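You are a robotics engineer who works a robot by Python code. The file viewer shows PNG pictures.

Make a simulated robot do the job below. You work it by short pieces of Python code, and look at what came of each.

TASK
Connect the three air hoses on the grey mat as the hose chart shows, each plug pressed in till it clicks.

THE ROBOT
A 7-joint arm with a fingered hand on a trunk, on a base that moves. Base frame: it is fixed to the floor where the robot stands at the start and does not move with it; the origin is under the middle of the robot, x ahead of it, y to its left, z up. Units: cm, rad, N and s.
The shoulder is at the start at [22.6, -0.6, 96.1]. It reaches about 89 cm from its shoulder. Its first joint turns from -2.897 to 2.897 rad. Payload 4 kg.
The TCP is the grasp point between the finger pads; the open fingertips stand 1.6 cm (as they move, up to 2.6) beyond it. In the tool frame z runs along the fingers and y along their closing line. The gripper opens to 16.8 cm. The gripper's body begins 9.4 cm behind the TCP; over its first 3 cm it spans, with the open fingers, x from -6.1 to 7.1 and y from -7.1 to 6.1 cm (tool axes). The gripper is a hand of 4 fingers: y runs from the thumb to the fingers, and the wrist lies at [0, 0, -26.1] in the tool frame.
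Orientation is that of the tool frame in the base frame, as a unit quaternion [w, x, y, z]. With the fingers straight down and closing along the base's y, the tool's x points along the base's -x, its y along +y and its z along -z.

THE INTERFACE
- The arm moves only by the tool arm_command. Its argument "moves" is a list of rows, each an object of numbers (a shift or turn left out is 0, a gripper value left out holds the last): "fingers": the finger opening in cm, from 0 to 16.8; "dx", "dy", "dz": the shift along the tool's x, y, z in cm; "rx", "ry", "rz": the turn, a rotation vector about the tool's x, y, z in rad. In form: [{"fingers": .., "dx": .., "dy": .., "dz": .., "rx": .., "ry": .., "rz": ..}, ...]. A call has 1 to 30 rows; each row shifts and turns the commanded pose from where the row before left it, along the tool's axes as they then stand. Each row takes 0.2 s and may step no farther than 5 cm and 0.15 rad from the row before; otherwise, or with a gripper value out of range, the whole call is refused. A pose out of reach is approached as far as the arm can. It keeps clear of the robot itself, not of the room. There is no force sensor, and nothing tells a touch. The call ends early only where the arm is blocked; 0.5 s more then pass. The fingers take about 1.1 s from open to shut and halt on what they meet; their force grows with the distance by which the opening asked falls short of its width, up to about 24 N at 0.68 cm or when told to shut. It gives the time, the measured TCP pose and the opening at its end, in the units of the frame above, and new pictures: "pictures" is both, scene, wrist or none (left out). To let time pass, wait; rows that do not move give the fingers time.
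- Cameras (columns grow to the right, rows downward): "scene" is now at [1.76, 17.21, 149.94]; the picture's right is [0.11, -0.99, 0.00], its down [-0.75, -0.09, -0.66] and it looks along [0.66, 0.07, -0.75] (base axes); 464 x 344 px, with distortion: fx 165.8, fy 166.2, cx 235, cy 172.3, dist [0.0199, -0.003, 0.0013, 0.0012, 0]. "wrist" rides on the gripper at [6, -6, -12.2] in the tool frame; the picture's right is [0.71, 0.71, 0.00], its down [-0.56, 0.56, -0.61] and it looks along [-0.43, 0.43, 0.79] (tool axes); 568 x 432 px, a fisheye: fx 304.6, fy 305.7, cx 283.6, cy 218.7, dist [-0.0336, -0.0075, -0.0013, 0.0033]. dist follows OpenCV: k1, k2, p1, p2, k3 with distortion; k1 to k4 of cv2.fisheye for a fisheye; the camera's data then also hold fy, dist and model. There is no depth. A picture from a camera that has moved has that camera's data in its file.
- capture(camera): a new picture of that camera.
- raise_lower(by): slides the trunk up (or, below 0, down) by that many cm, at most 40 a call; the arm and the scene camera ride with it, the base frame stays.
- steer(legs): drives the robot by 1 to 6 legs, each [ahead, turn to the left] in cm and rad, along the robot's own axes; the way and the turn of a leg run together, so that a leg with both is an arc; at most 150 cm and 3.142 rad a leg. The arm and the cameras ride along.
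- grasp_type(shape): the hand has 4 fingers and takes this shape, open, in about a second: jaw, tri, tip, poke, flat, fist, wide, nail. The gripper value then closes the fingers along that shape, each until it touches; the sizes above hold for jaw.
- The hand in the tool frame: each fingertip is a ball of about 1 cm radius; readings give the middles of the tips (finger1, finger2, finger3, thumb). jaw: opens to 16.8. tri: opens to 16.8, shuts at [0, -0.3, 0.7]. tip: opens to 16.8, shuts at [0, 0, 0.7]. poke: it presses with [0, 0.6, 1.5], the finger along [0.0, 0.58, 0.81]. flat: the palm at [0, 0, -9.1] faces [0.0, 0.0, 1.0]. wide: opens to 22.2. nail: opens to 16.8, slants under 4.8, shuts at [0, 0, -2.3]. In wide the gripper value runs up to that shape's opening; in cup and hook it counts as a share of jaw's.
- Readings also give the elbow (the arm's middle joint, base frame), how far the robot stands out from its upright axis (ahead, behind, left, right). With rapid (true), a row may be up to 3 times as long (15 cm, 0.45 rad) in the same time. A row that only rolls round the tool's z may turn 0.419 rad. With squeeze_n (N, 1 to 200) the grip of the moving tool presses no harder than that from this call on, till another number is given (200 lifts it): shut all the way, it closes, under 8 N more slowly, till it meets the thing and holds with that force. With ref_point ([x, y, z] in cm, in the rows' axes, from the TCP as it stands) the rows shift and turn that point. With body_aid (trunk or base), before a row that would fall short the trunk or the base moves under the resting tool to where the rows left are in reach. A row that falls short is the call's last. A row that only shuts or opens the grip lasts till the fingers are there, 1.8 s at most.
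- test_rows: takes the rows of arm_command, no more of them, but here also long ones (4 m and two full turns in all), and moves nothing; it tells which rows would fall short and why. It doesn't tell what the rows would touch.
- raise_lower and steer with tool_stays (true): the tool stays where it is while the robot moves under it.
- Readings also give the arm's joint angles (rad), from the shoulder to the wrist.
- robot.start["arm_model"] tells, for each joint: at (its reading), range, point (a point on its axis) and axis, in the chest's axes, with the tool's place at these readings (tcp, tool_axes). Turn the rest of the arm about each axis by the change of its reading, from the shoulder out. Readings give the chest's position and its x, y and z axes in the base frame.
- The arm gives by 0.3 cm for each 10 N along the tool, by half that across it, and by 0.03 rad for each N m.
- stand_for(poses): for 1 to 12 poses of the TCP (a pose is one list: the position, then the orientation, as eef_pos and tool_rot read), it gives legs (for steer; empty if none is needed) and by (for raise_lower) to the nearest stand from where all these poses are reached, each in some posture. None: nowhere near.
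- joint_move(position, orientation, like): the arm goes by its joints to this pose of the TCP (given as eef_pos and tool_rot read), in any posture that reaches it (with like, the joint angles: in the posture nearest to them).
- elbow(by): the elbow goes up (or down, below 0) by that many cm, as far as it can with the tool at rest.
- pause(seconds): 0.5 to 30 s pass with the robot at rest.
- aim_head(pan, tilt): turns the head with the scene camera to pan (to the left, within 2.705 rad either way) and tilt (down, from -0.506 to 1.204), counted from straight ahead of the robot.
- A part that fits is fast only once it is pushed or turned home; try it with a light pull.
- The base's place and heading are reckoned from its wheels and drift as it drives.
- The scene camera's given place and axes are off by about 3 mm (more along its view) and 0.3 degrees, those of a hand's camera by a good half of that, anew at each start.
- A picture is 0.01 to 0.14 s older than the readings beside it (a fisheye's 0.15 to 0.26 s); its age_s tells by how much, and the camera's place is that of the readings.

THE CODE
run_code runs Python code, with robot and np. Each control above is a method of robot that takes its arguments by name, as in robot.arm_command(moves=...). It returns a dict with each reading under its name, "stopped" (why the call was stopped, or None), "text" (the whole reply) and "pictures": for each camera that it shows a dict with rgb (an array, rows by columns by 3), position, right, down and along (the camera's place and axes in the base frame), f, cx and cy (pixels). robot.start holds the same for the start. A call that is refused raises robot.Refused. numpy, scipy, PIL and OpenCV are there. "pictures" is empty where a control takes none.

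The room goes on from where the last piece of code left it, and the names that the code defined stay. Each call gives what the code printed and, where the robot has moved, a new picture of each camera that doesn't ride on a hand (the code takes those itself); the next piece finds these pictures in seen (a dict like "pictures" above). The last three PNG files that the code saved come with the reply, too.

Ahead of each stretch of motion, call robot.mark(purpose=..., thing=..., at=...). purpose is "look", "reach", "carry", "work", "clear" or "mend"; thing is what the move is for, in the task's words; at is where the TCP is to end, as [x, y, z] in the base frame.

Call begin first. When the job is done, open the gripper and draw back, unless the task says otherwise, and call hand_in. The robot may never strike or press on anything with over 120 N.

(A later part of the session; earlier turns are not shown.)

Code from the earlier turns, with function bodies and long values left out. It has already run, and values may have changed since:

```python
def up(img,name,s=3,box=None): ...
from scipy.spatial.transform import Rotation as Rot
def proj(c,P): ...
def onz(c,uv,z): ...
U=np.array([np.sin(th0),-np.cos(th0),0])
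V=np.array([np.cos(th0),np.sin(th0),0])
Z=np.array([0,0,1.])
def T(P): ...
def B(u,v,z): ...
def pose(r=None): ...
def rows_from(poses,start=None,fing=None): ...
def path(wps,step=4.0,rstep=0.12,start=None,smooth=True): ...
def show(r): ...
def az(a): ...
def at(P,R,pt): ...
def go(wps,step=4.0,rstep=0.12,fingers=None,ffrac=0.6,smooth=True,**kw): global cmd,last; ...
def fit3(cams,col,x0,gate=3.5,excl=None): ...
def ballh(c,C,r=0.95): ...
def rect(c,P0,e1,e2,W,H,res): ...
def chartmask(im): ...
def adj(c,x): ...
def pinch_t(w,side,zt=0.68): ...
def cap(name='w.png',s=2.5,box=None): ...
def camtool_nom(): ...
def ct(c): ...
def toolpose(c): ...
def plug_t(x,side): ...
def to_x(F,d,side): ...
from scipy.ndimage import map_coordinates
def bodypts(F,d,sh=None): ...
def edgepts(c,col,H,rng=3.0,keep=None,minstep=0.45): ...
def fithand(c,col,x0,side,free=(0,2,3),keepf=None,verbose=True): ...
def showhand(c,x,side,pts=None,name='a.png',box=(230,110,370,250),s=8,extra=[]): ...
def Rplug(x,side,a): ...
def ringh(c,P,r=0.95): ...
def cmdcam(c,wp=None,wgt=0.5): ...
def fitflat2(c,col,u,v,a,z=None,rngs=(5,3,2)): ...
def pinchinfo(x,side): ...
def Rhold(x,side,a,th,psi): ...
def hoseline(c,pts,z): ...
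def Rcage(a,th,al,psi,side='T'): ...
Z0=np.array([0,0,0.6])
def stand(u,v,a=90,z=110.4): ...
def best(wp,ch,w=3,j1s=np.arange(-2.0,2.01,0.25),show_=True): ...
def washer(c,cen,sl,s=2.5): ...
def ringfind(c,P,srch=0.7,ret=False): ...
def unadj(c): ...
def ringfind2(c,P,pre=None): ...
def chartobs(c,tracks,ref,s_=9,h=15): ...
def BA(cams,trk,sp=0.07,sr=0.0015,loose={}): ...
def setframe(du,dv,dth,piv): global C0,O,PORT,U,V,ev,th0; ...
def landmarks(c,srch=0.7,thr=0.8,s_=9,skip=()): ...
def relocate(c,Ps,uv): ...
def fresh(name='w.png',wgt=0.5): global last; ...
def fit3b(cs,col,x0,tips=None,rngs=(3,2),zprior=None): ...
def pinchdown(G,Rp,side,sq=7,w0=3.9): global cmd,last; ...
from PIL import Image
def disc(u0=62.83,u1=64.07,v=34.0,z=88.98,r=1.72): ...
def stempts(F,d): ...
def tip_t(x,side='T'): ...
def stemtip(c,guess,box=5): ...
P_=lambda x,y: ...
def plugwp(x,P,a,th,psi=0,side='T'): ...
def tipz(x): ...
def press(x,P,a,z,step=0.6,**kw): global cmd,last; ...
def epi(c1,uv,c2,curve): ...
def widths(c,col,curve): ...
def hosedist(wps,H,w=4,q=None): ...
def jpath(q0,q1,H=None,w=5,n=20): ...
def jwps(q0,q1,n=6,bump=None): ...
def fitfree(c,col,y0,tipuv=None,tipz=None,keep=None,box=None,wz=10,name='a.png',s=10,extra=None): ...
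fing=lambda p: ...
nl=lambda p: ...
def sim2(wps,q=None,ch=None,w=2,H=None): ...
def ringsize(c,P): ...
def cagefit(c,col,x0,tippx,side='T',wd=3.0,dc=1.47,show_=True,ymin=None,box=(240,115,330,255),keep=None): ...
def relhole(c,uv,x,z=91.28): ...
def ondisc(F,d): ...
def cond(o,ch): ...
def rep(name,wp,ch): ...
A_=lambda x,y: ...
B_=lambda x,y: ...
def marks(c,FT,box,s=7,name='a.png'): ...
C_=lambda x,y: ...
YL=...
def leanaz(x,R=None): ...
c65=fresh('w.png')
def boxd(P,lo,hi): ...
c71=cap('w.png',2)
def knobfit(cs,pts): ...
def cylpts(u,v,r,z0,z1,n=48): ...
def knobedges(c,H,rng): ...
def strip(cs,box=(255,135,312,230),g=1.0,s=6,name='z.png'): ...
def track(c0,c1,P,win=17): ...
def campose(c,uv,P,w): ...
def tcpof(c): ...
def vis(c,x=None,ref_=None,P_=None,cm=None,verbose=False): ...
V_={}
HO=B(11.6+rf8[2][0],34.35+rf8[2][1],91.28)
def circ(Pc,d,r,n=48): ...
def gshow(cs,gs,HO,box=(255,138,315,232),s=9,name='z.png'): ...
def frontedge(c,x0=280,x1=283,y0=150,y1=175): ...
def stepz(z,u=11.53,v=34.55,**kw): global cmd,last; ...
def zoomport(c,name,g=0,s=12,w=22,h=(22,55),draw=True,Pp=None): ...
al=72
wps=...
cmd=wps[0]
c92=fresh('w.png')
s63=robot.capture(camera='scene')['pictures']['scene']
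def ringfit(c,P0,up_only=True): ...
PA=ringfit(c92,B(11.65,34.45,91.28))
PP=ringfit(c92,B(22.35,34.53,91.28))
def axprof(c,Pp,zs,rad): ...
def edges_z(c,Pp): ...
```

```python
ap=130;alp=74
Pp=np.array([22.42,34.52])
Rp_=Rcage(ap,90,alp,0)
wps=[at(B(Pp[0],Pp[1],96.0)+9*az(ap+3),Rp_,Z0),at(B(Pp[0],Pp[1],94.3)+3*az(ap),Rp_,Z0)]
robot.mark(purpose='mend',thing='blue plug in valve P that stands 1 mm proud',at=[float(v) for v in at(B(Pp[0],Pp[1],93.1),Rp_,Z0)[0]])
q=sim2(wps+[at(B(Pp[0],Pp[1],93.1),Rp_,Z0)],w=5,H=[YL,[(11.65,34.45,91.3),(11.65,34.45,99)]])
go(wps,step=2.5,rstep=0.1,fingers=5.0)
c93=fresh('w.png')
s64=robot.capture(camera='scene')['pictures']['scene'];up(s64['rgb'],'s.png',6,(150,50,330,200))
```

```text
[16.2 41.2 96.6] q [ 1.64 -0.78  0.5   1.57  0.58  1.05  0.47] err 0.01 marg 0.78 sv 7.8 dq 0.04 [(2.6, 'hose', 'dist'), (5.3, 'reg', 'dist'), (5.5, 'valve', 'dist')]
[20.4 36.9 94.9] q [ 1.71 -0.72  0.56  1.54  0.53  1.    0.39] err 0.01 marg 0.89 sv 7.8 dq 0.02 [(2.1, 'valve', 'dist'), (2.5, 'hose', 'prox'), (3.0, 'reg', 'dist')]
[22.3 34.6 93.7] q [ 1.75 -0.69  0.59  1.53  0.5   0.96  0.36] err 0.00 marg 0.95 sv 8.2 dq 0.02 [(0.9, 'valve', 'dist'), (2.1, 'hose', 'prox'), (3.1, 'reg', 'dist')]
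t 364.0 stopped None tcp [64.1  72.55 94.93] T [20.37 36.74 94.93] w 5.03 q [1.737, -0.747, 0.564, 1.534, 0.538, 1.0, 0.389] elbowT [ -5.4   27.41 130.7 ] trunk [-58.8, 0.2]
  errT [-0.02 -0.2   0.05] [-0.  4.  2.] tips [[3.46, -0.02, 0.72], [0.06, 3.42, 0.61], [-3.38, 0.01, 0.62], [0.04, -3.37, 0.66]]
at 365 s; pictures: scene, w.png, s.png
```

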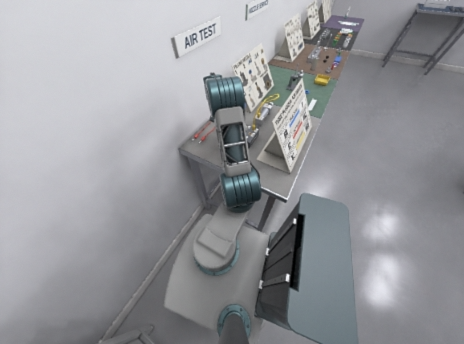

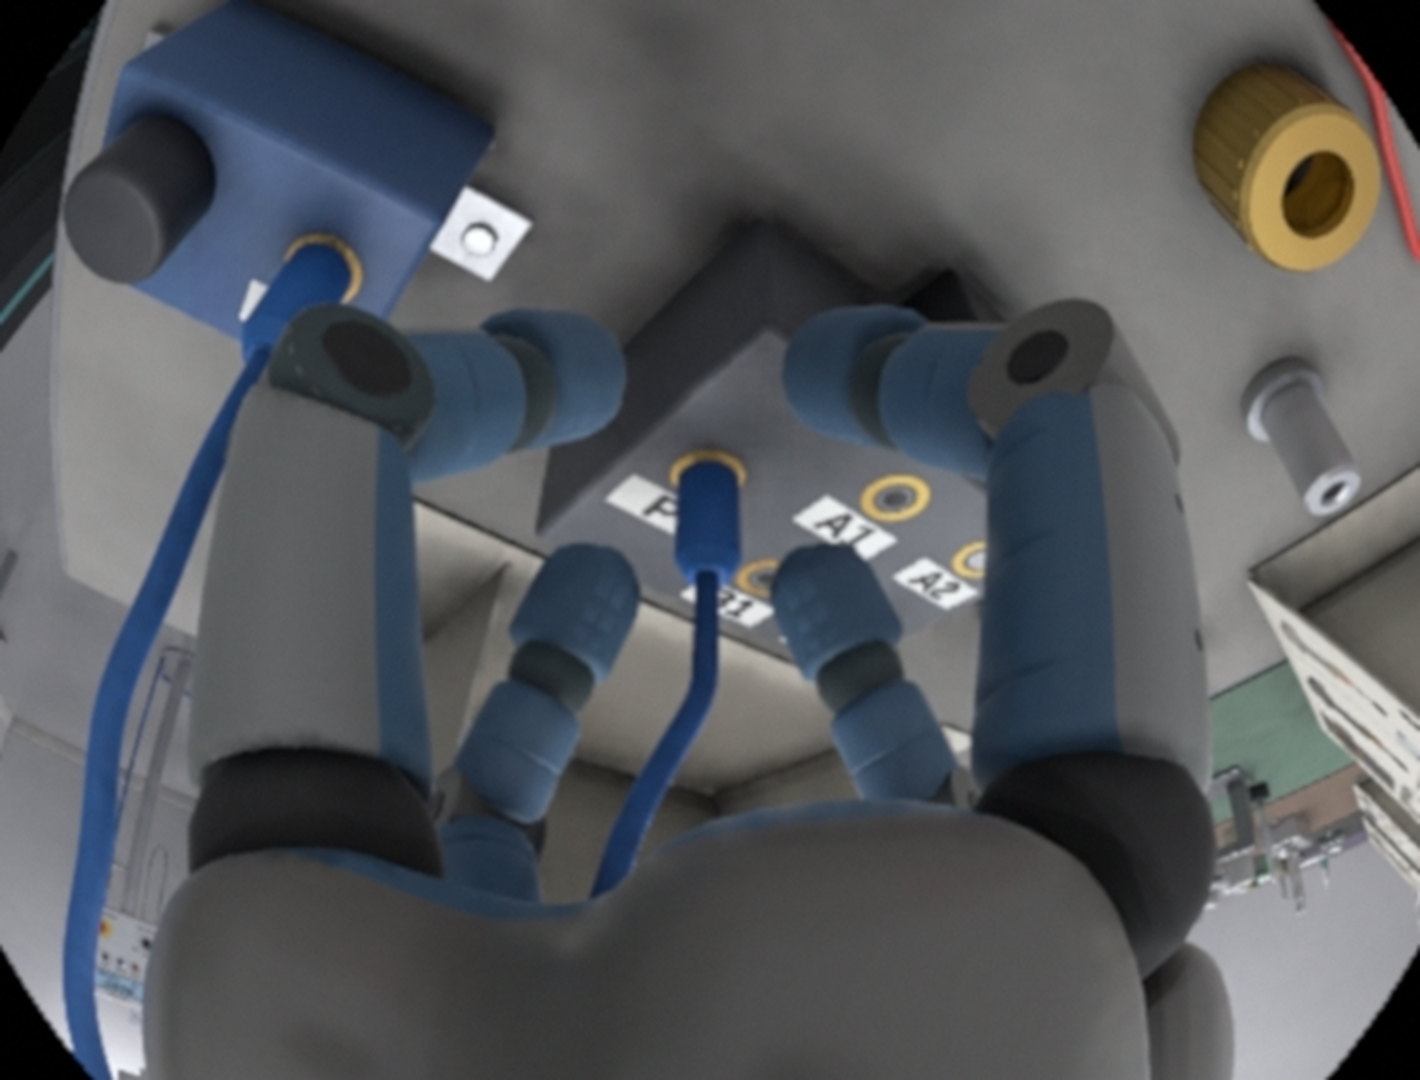

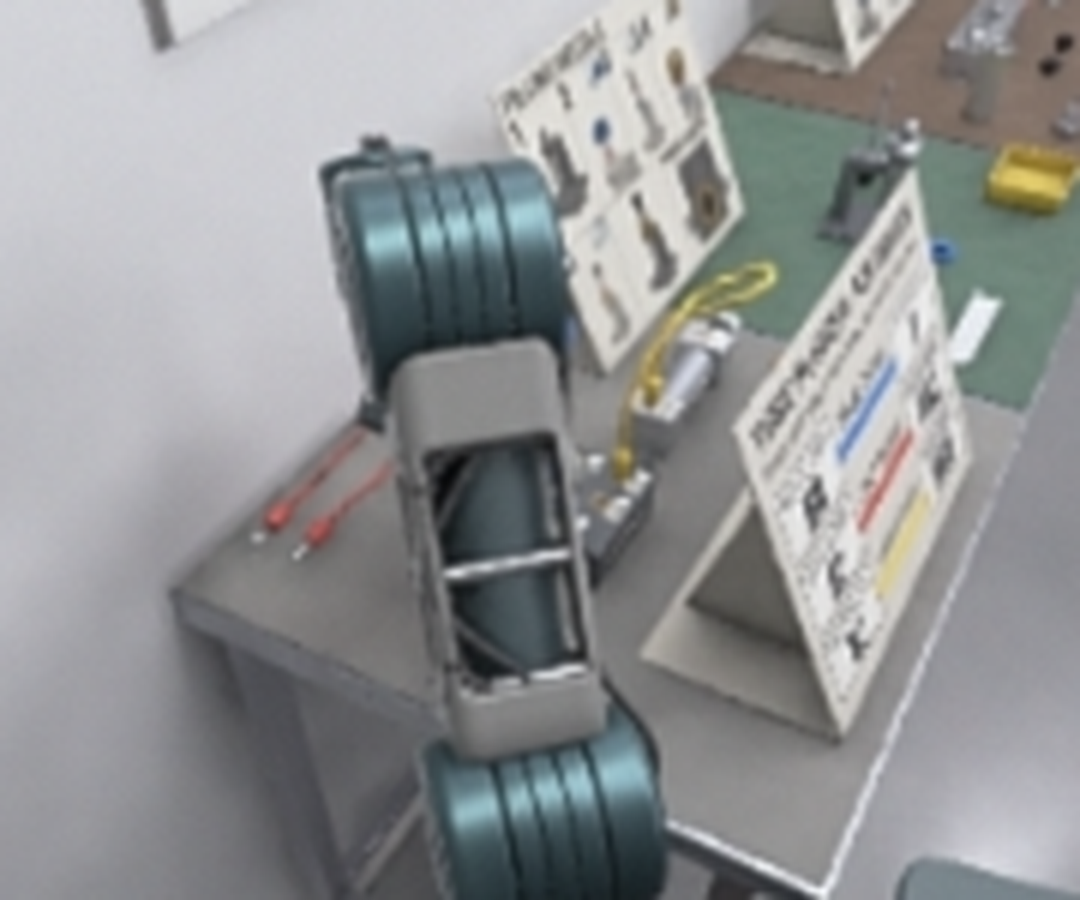

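```python
PP=ringfit(c93,B(22.4,34.5,91.28));PA=ringfit(c93,B(11.7,34.45,91.28));print(T(PP),T(PA),edges_z(c93,PP))
r1=ringfind(c93,B(26.8,37.15,91.28));print(r1, ringsize(c93,B(26.8+r1[2][0],37.15+r1[2][1],91.28)))
p,R=tcpof(c93);off=T(p)-T(cmd[0]);print('off',off)
tgt=T(PP)[:2]-off[:2];print(tgt)
go([at(B(tgt[0],tgt[1],93.15),Rp_,Z0)],step=1.5,fingers=3.6)
c94=fresh('w.png')
PP=ringfit(c94,PP);p,R=tcpof(c94);print('ring vs port',T(p+R@Z0)-T(PP),edges_z(c94,PP))
gshow([c94],[0.12],PP)
```

```text
[22.46 34.5  91.28] [11.62 34.51 91.28] [('front(R)', 0.08), ('front(hue)', 0.17), ('cone', 2.64), ('root', 3.1)]
(array([357.95, 198.98]), 0.9477577805519104, array([ 0.1, -0. ])) (array([ 0.78, -0.01, -0.01]), np.float64(0.0033556220686801583))
off [-0.   -0.05  0.02]
[22.46 34.55]
t 365.9 stopped None tcp [62.94 69.8  93.69] T [22.42 34.58 93.69] w 3.31 q [1.763, -0.707, 0.599, 1.522, 0.508, 0.962, 0.358] elbowT [ -4.18  26.05 130.2 ] trunk [-58.8, 0.2]
  errT [ 0.07 -0.1  -0.04] [-0.  4.  2.] tips [[1.7, 0.02, 0.31], [0.06, 1.7, 0.24], [-1.73, 0.01, 0.15], [-0.05, -1.94, 0.28]]
ring vs port [0.05 0.03 1.81] [('front(R)', 0.1), ('front(hue)', 0.15), ('cone', 2.51), ('root', 3.05)]
at 367 s; pictures: scene, w.png, z.png
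```

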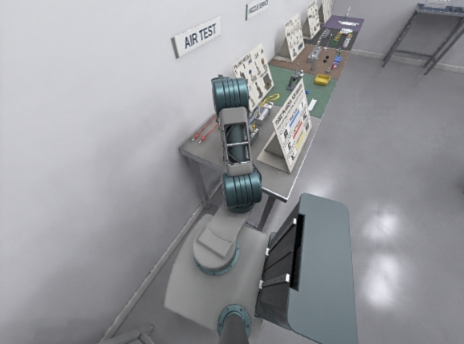

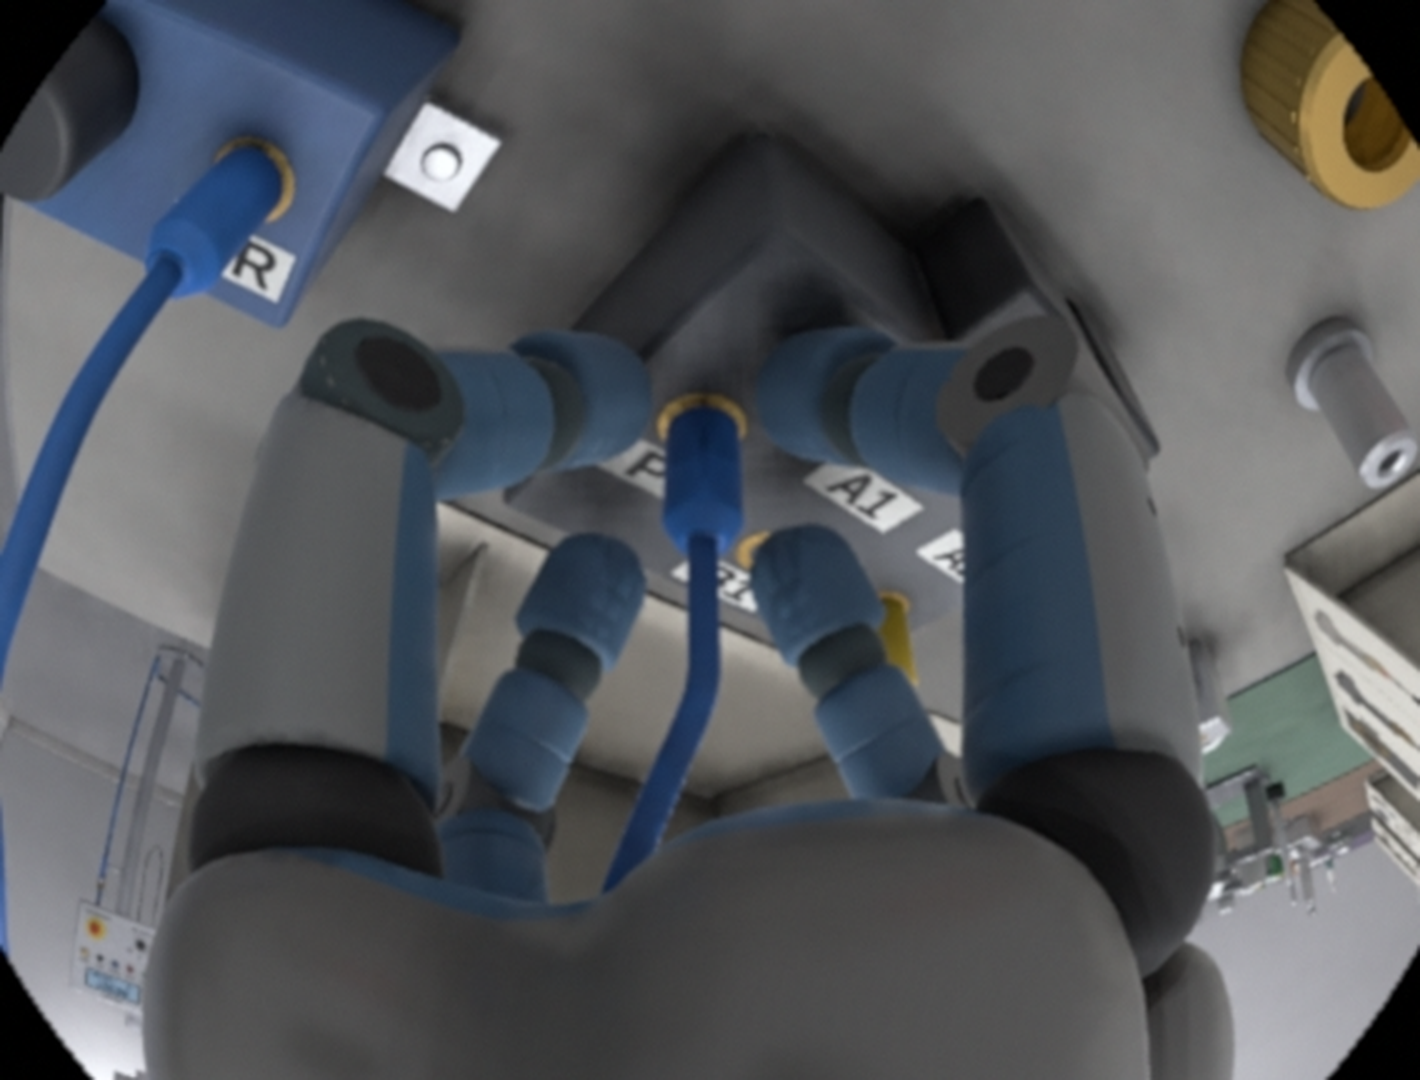

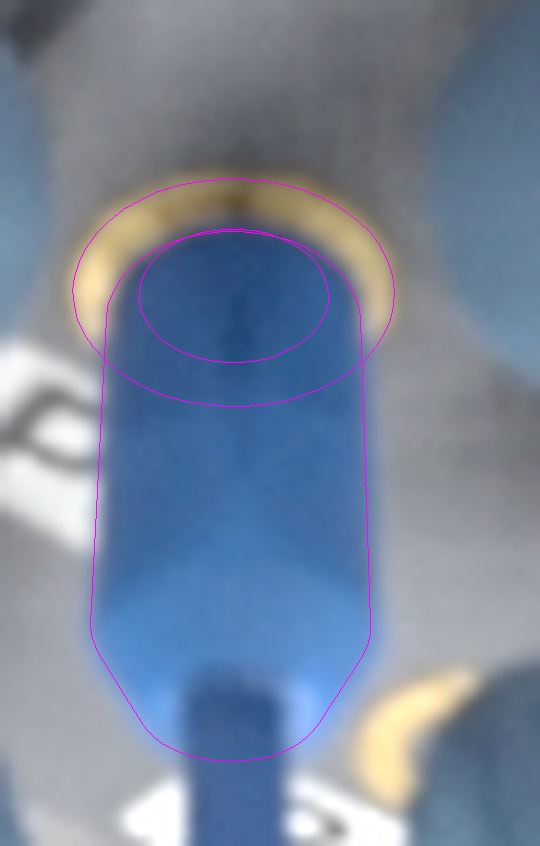

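```python
last=robot.arm_command(moves=[{'fingers':0}],squeeze_n=18)
print(last['fingertips'])
def ringto(u,v,z,R,step=0.7,**kw):
    global last,cmd
    wp=at(B(u,v,z),R,Z0);last=robot.arm_command(moves=rows_from(path([wp],step,0.05,start=cmd),start=cmd),**kw);cmd=wp
    p,R2=pose();print('z',z,'err',np.round(T(p)-T(wp[0]),2),np.round(Rot.from_matrix(R2@R.T).as_rotvec()*1000),last['stopped'],last['fingertips'])
tgt=np.array([22.42,34.53])
ringto(tgt[0],tgt[1],96.35,Rp_,0.8,squeeze_n=22)
c95=fresh('w.png')
up(np.clip(c95['rgb']*1.3,0,255).astype(np.uint8),'z.png',10,(240,90,320,180))
```

```text
[[1.52, -0.02, 0.7], [0.01, 1.48, 0.63], [-1.49, 0.03, 0.75], [-0.04, -1.56, 0.68]]
z 96.35 err [ 0.27 -0.13  0.33] [ 2. -2.  0.] None [[1.52, -0.02, 0.7], [0.0, 1.39, 0.73], [-1.39, -0.03, 0.61], [-0.04, -1.56, 0.68]]
at 370 s; pictures: scene, w.png, z.png
```

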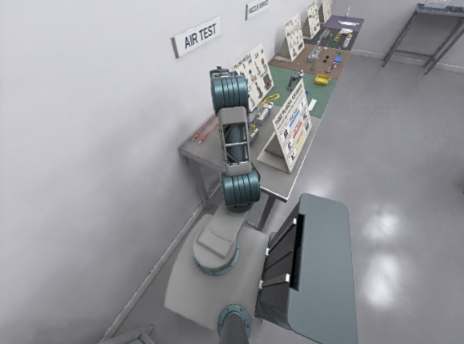

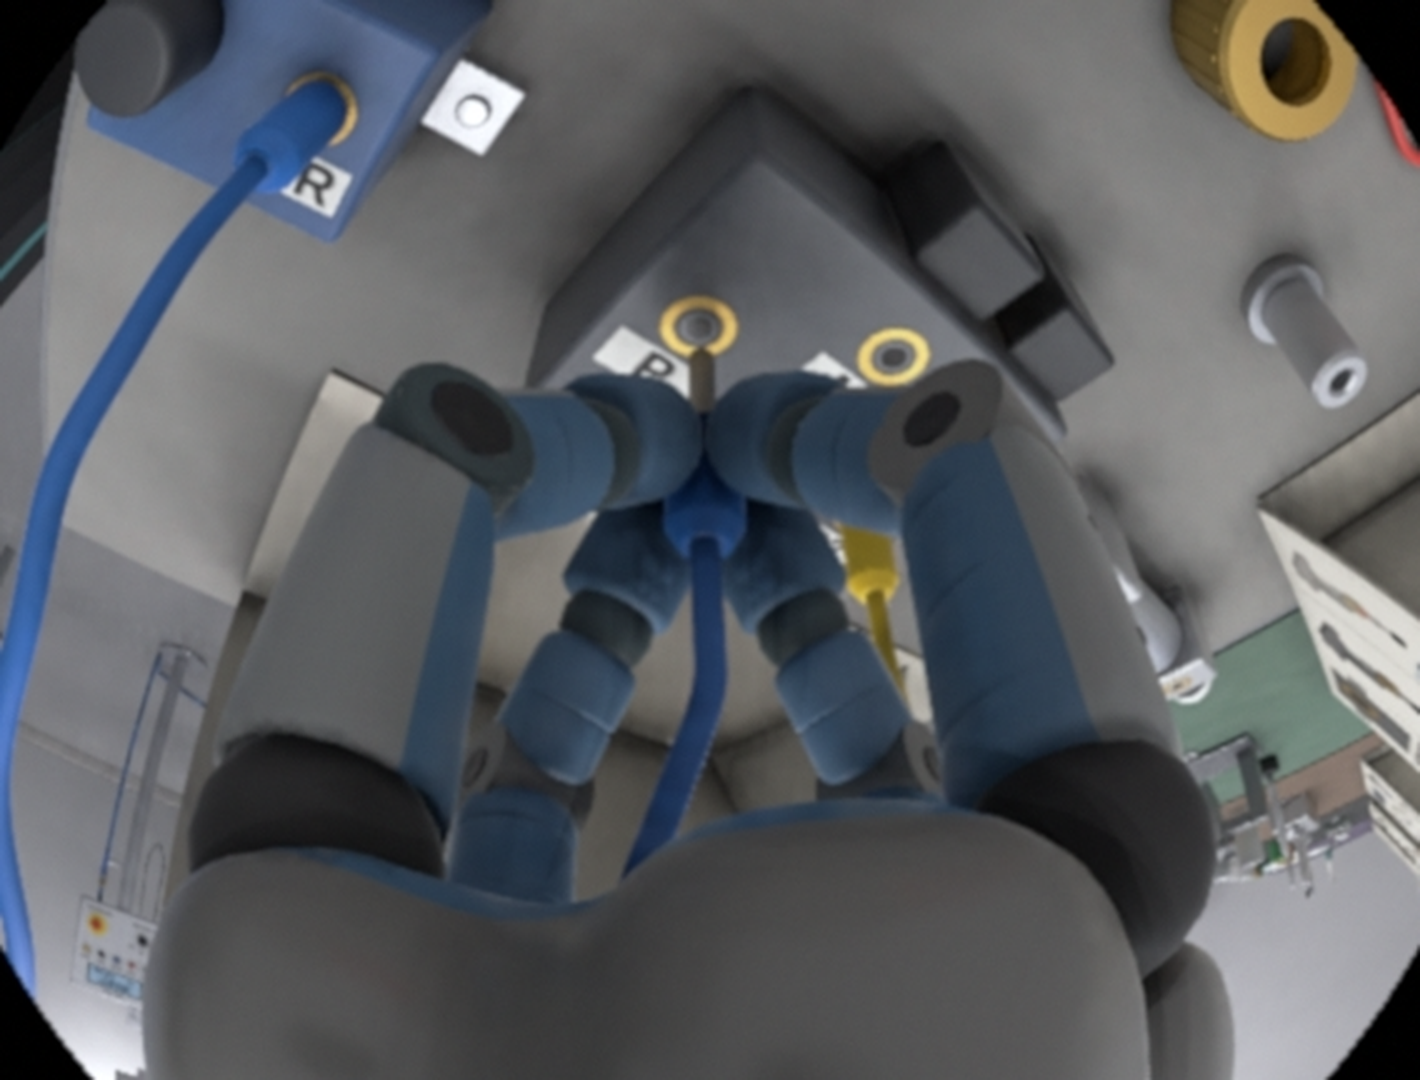

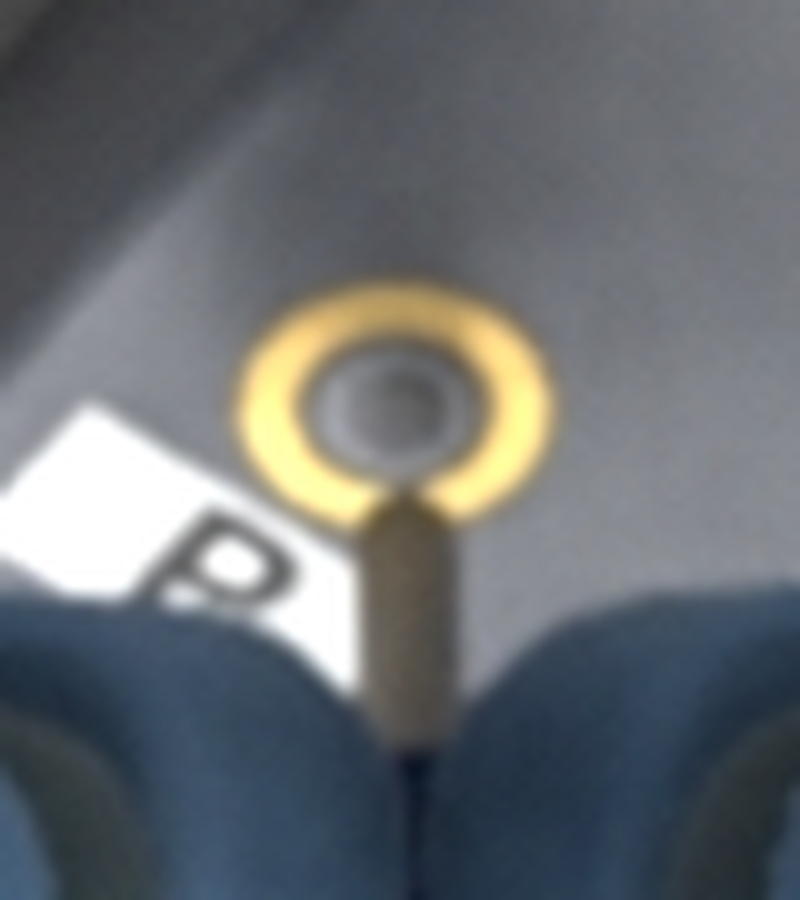

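```python
xp=cagefit(c95,'b',[0.45,0,2.2,76,0],(280.2,138.2),dc=1.42,ymin=196,wd=5)
rf=ringfind(c95,B(22.42,34.52,91.28));print(rf)
d=relhole(c95,rf[0],xp);ap2=leanaz(xp);t0=T(cmd[0]+cmd[1]@tip_t(xp));print(ap2,t0,t0[:2]+d[:2])
F,dd=plug_t(xp,'T');print(np.array([U,V,Z])@(cmd[1]@dd))
```

```text
x [ 0.49 -0.04  2.   74.5  -1.01 -0.73  1.44] dist [1.42 1.46 1.43 1.44] behind front [1.12 1.64 1.71 1.1 ] tip [ 0.82 -0.95  4.75] res 0.09119395097061964
(array([279.23, 130.63]), 0.9401195645332336, array([-0.11, -0.03]))
tip [22.4  34.47 92.18] hole [22.31 34.49 91.28] diff [-0.1   0.02 -0.9 ]
133.6489524350386 [22.32 34.52 92.02] [22.22 34.54]
[-0.01 -0.02 -1.  ]
at 370 s; pictures: a.png
```

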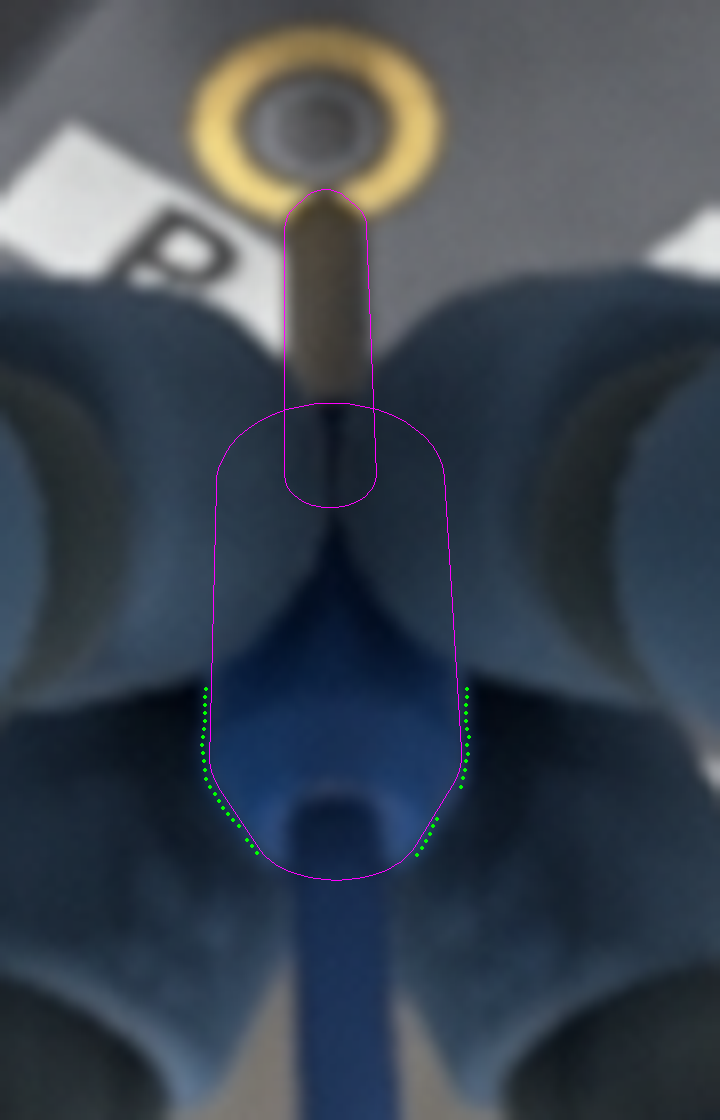

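```python
featP=[((357,143),91.3,1.1),((302,63),91.3,0.6),((189,45),86.9,0.9),((126,73),91.3,0.7),((535,152),91.4,0.9),((513,112),87.3,1.0),((517,25),90,1.3),((445,145),90.3,0.6),((134,149),86.6,0.6),((504,200),86.6,0.9),((397,126),90.3,0.6),((133,95),91.3,0.5),((128,43),91.6,1.0)]
PfP=[(onz(c95,np.array(p,float),z),r) for p,z,r in featP]
def visP(c): return vis(c,xp,c95,PfP)
robot.mark(purpose='work',thing='press the blue plug into valve P and check with a light pull',at=[float(v) for v in at(B(22.36,34.53,92.9),Rp_,Z0)[0]])
e_=az(ap+180);e_=np.array([e_@U,e_@V])
t1=np.array([22.35,34.54])
wps=[at(B(*t1,95.0),Rp_,Z0),at(B(*(t1+0.07*e_),93.0),Rp_,Z0),at(B(*(t1+0.15*e_),91.65),Rp_,Z0)]
last=robot.arm_command(moves=rows_from(path(wps,0.6,0.05,start=cmd),start=cmd),squeeze_n=24);cmd=wps[-1]
print(tipz(xp),last['stopped'])
c96=visP(cap('w.png'))
strip([c96],box=(266,140,298,228),s=9)
```

```text
[22.26 34.59 88.48] None
9 res 0.15 tip [22.23 34.55 88.51] cmd [22.34 34.41 87.32] diff [-0.11  0.14  1.19] rot [-1. -8.  1.]
at 372 s; pictures: scene, w.png, z.png
```

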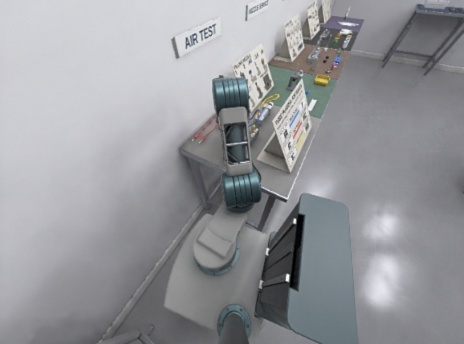

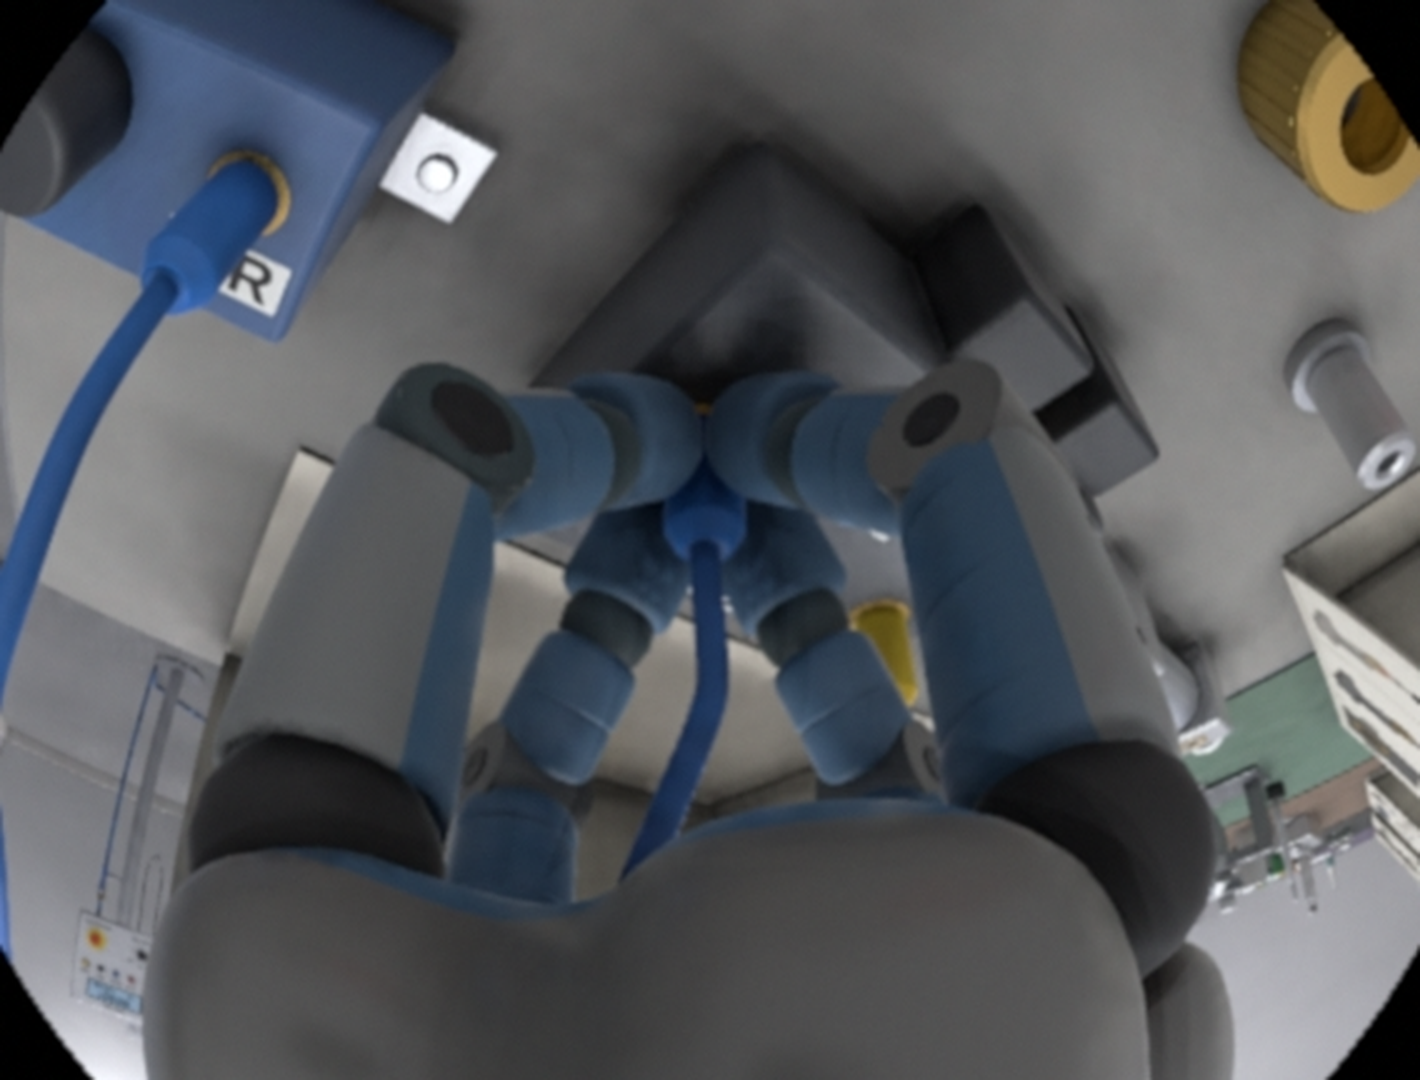

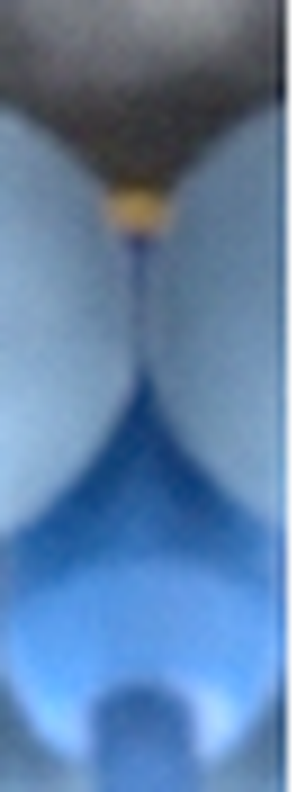

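```python
zs_=91.65+(88.51-87.32)+0.07
print(zs_)
ringto(*(t1-0.03*e_),zs_+0.2,Rp_)
c97=visP(cap('w.png'));visP(c94)
strip([c96,c97],box=(266,140,298,228),s=9)
```

```text
92.91000000000001
z 93.11000000000001 err [-0.02 -0.16  0.04] [ 7. -1.  1.] None [[1.52, -0.02, 0.7], [0.0, 1.39, 0.73], [-1.37, 0.01, 0.72], [-0.01, -1.36, 0.66]]
9 res 0.15 tip [22.2  34.55 88.57] cmd [22.23 34.55 88.78] diff [-0.03 -0.01 -0.2 ] rot [ 5. -3.  1.]
8 res 0.13 tip [22.29 34.39 88.68] cmd [22.23 34.55 88.78] diff [ 0.06 -0.16 -0.09] rot [ 0. -0.  4.]
at 373 s; pictures: scene, w.png, z.png
```

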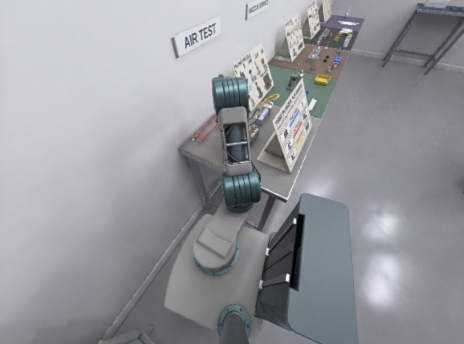

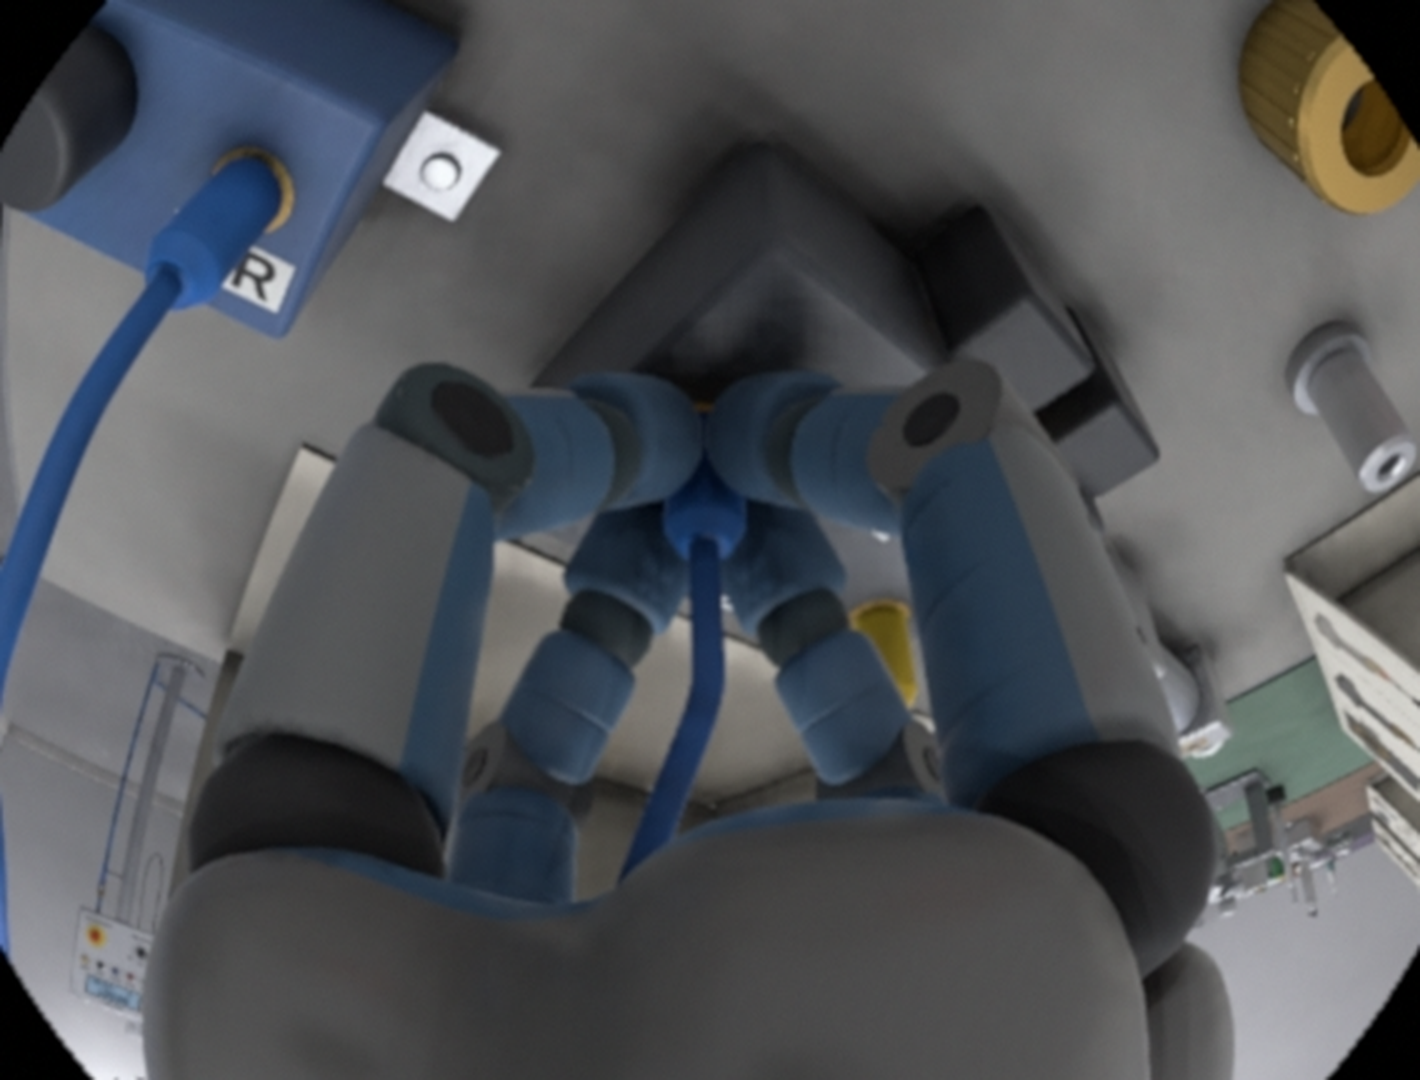

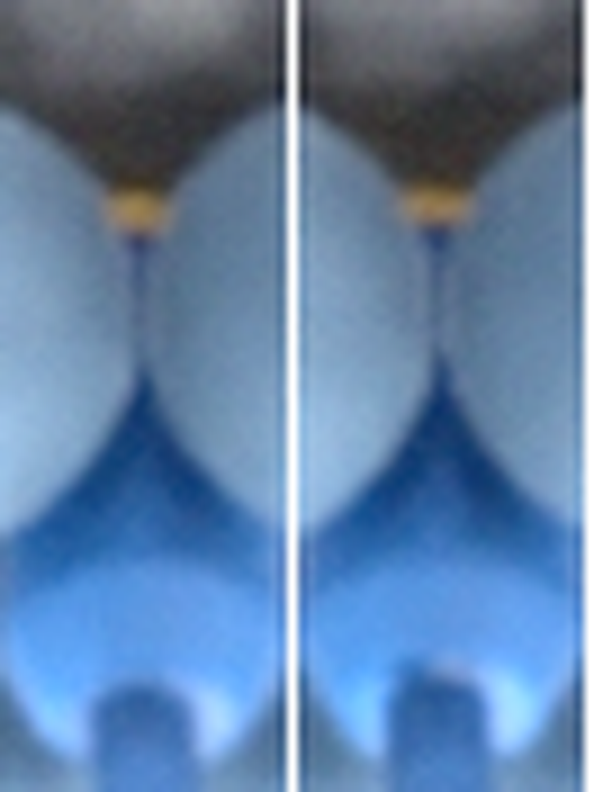

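```python
wp=at(B(*t1,92.93),Rp_,Z0)
robot.mark(purpose='clear',thing='blue plug in valve P',at=[float(v) for v in at(B(22.4,34.5,96.0)+9*az(ap),Rp_,Z0)[0]])
last=robot.arm_command(moves=rows_from([wp],start=cmd)+[{'fingers':3.4}],squeeze_n=200);cmd=wp
show(last);print(last['fingertips'])
c98=visP(cap('w.png'))
PP=ringfit(c98,PP);print(T(PP),edges_z(c98,PP))
gshow([c94,c98],[0.0,0.0],PP)
```

```text
t 374.6 stopped None tcp [62.98 69.96 93.64] T [22.29 34.68 93.64] w 3.57 q [1.74, -0.675, 0.586, 1.545, 0.49, 0.948, 0.368] elbowT [ -4.36  26.61 130.41] trunk [-58.8, 0.2]
[[2.67, -0.06, 0.63], [0.04, 2.69, 0.61], [-3.09, -0.06, 0.72], [0.01, -2.66, 0.71]]
8 res 0.16 tip [22.32 34.58 88.67] cmd [22.25 34.53 88.6 ] diff [0.08 0.05 0.08] rot [ 2. -1. -1.]
[22.38 34.46 91.28] [('front(R)', -0.0), ('front(hue)', 0.07), ('cone', 2.53), ('root', 3.02)]
at 375 s; pictures: scene, w.png, z.png
```

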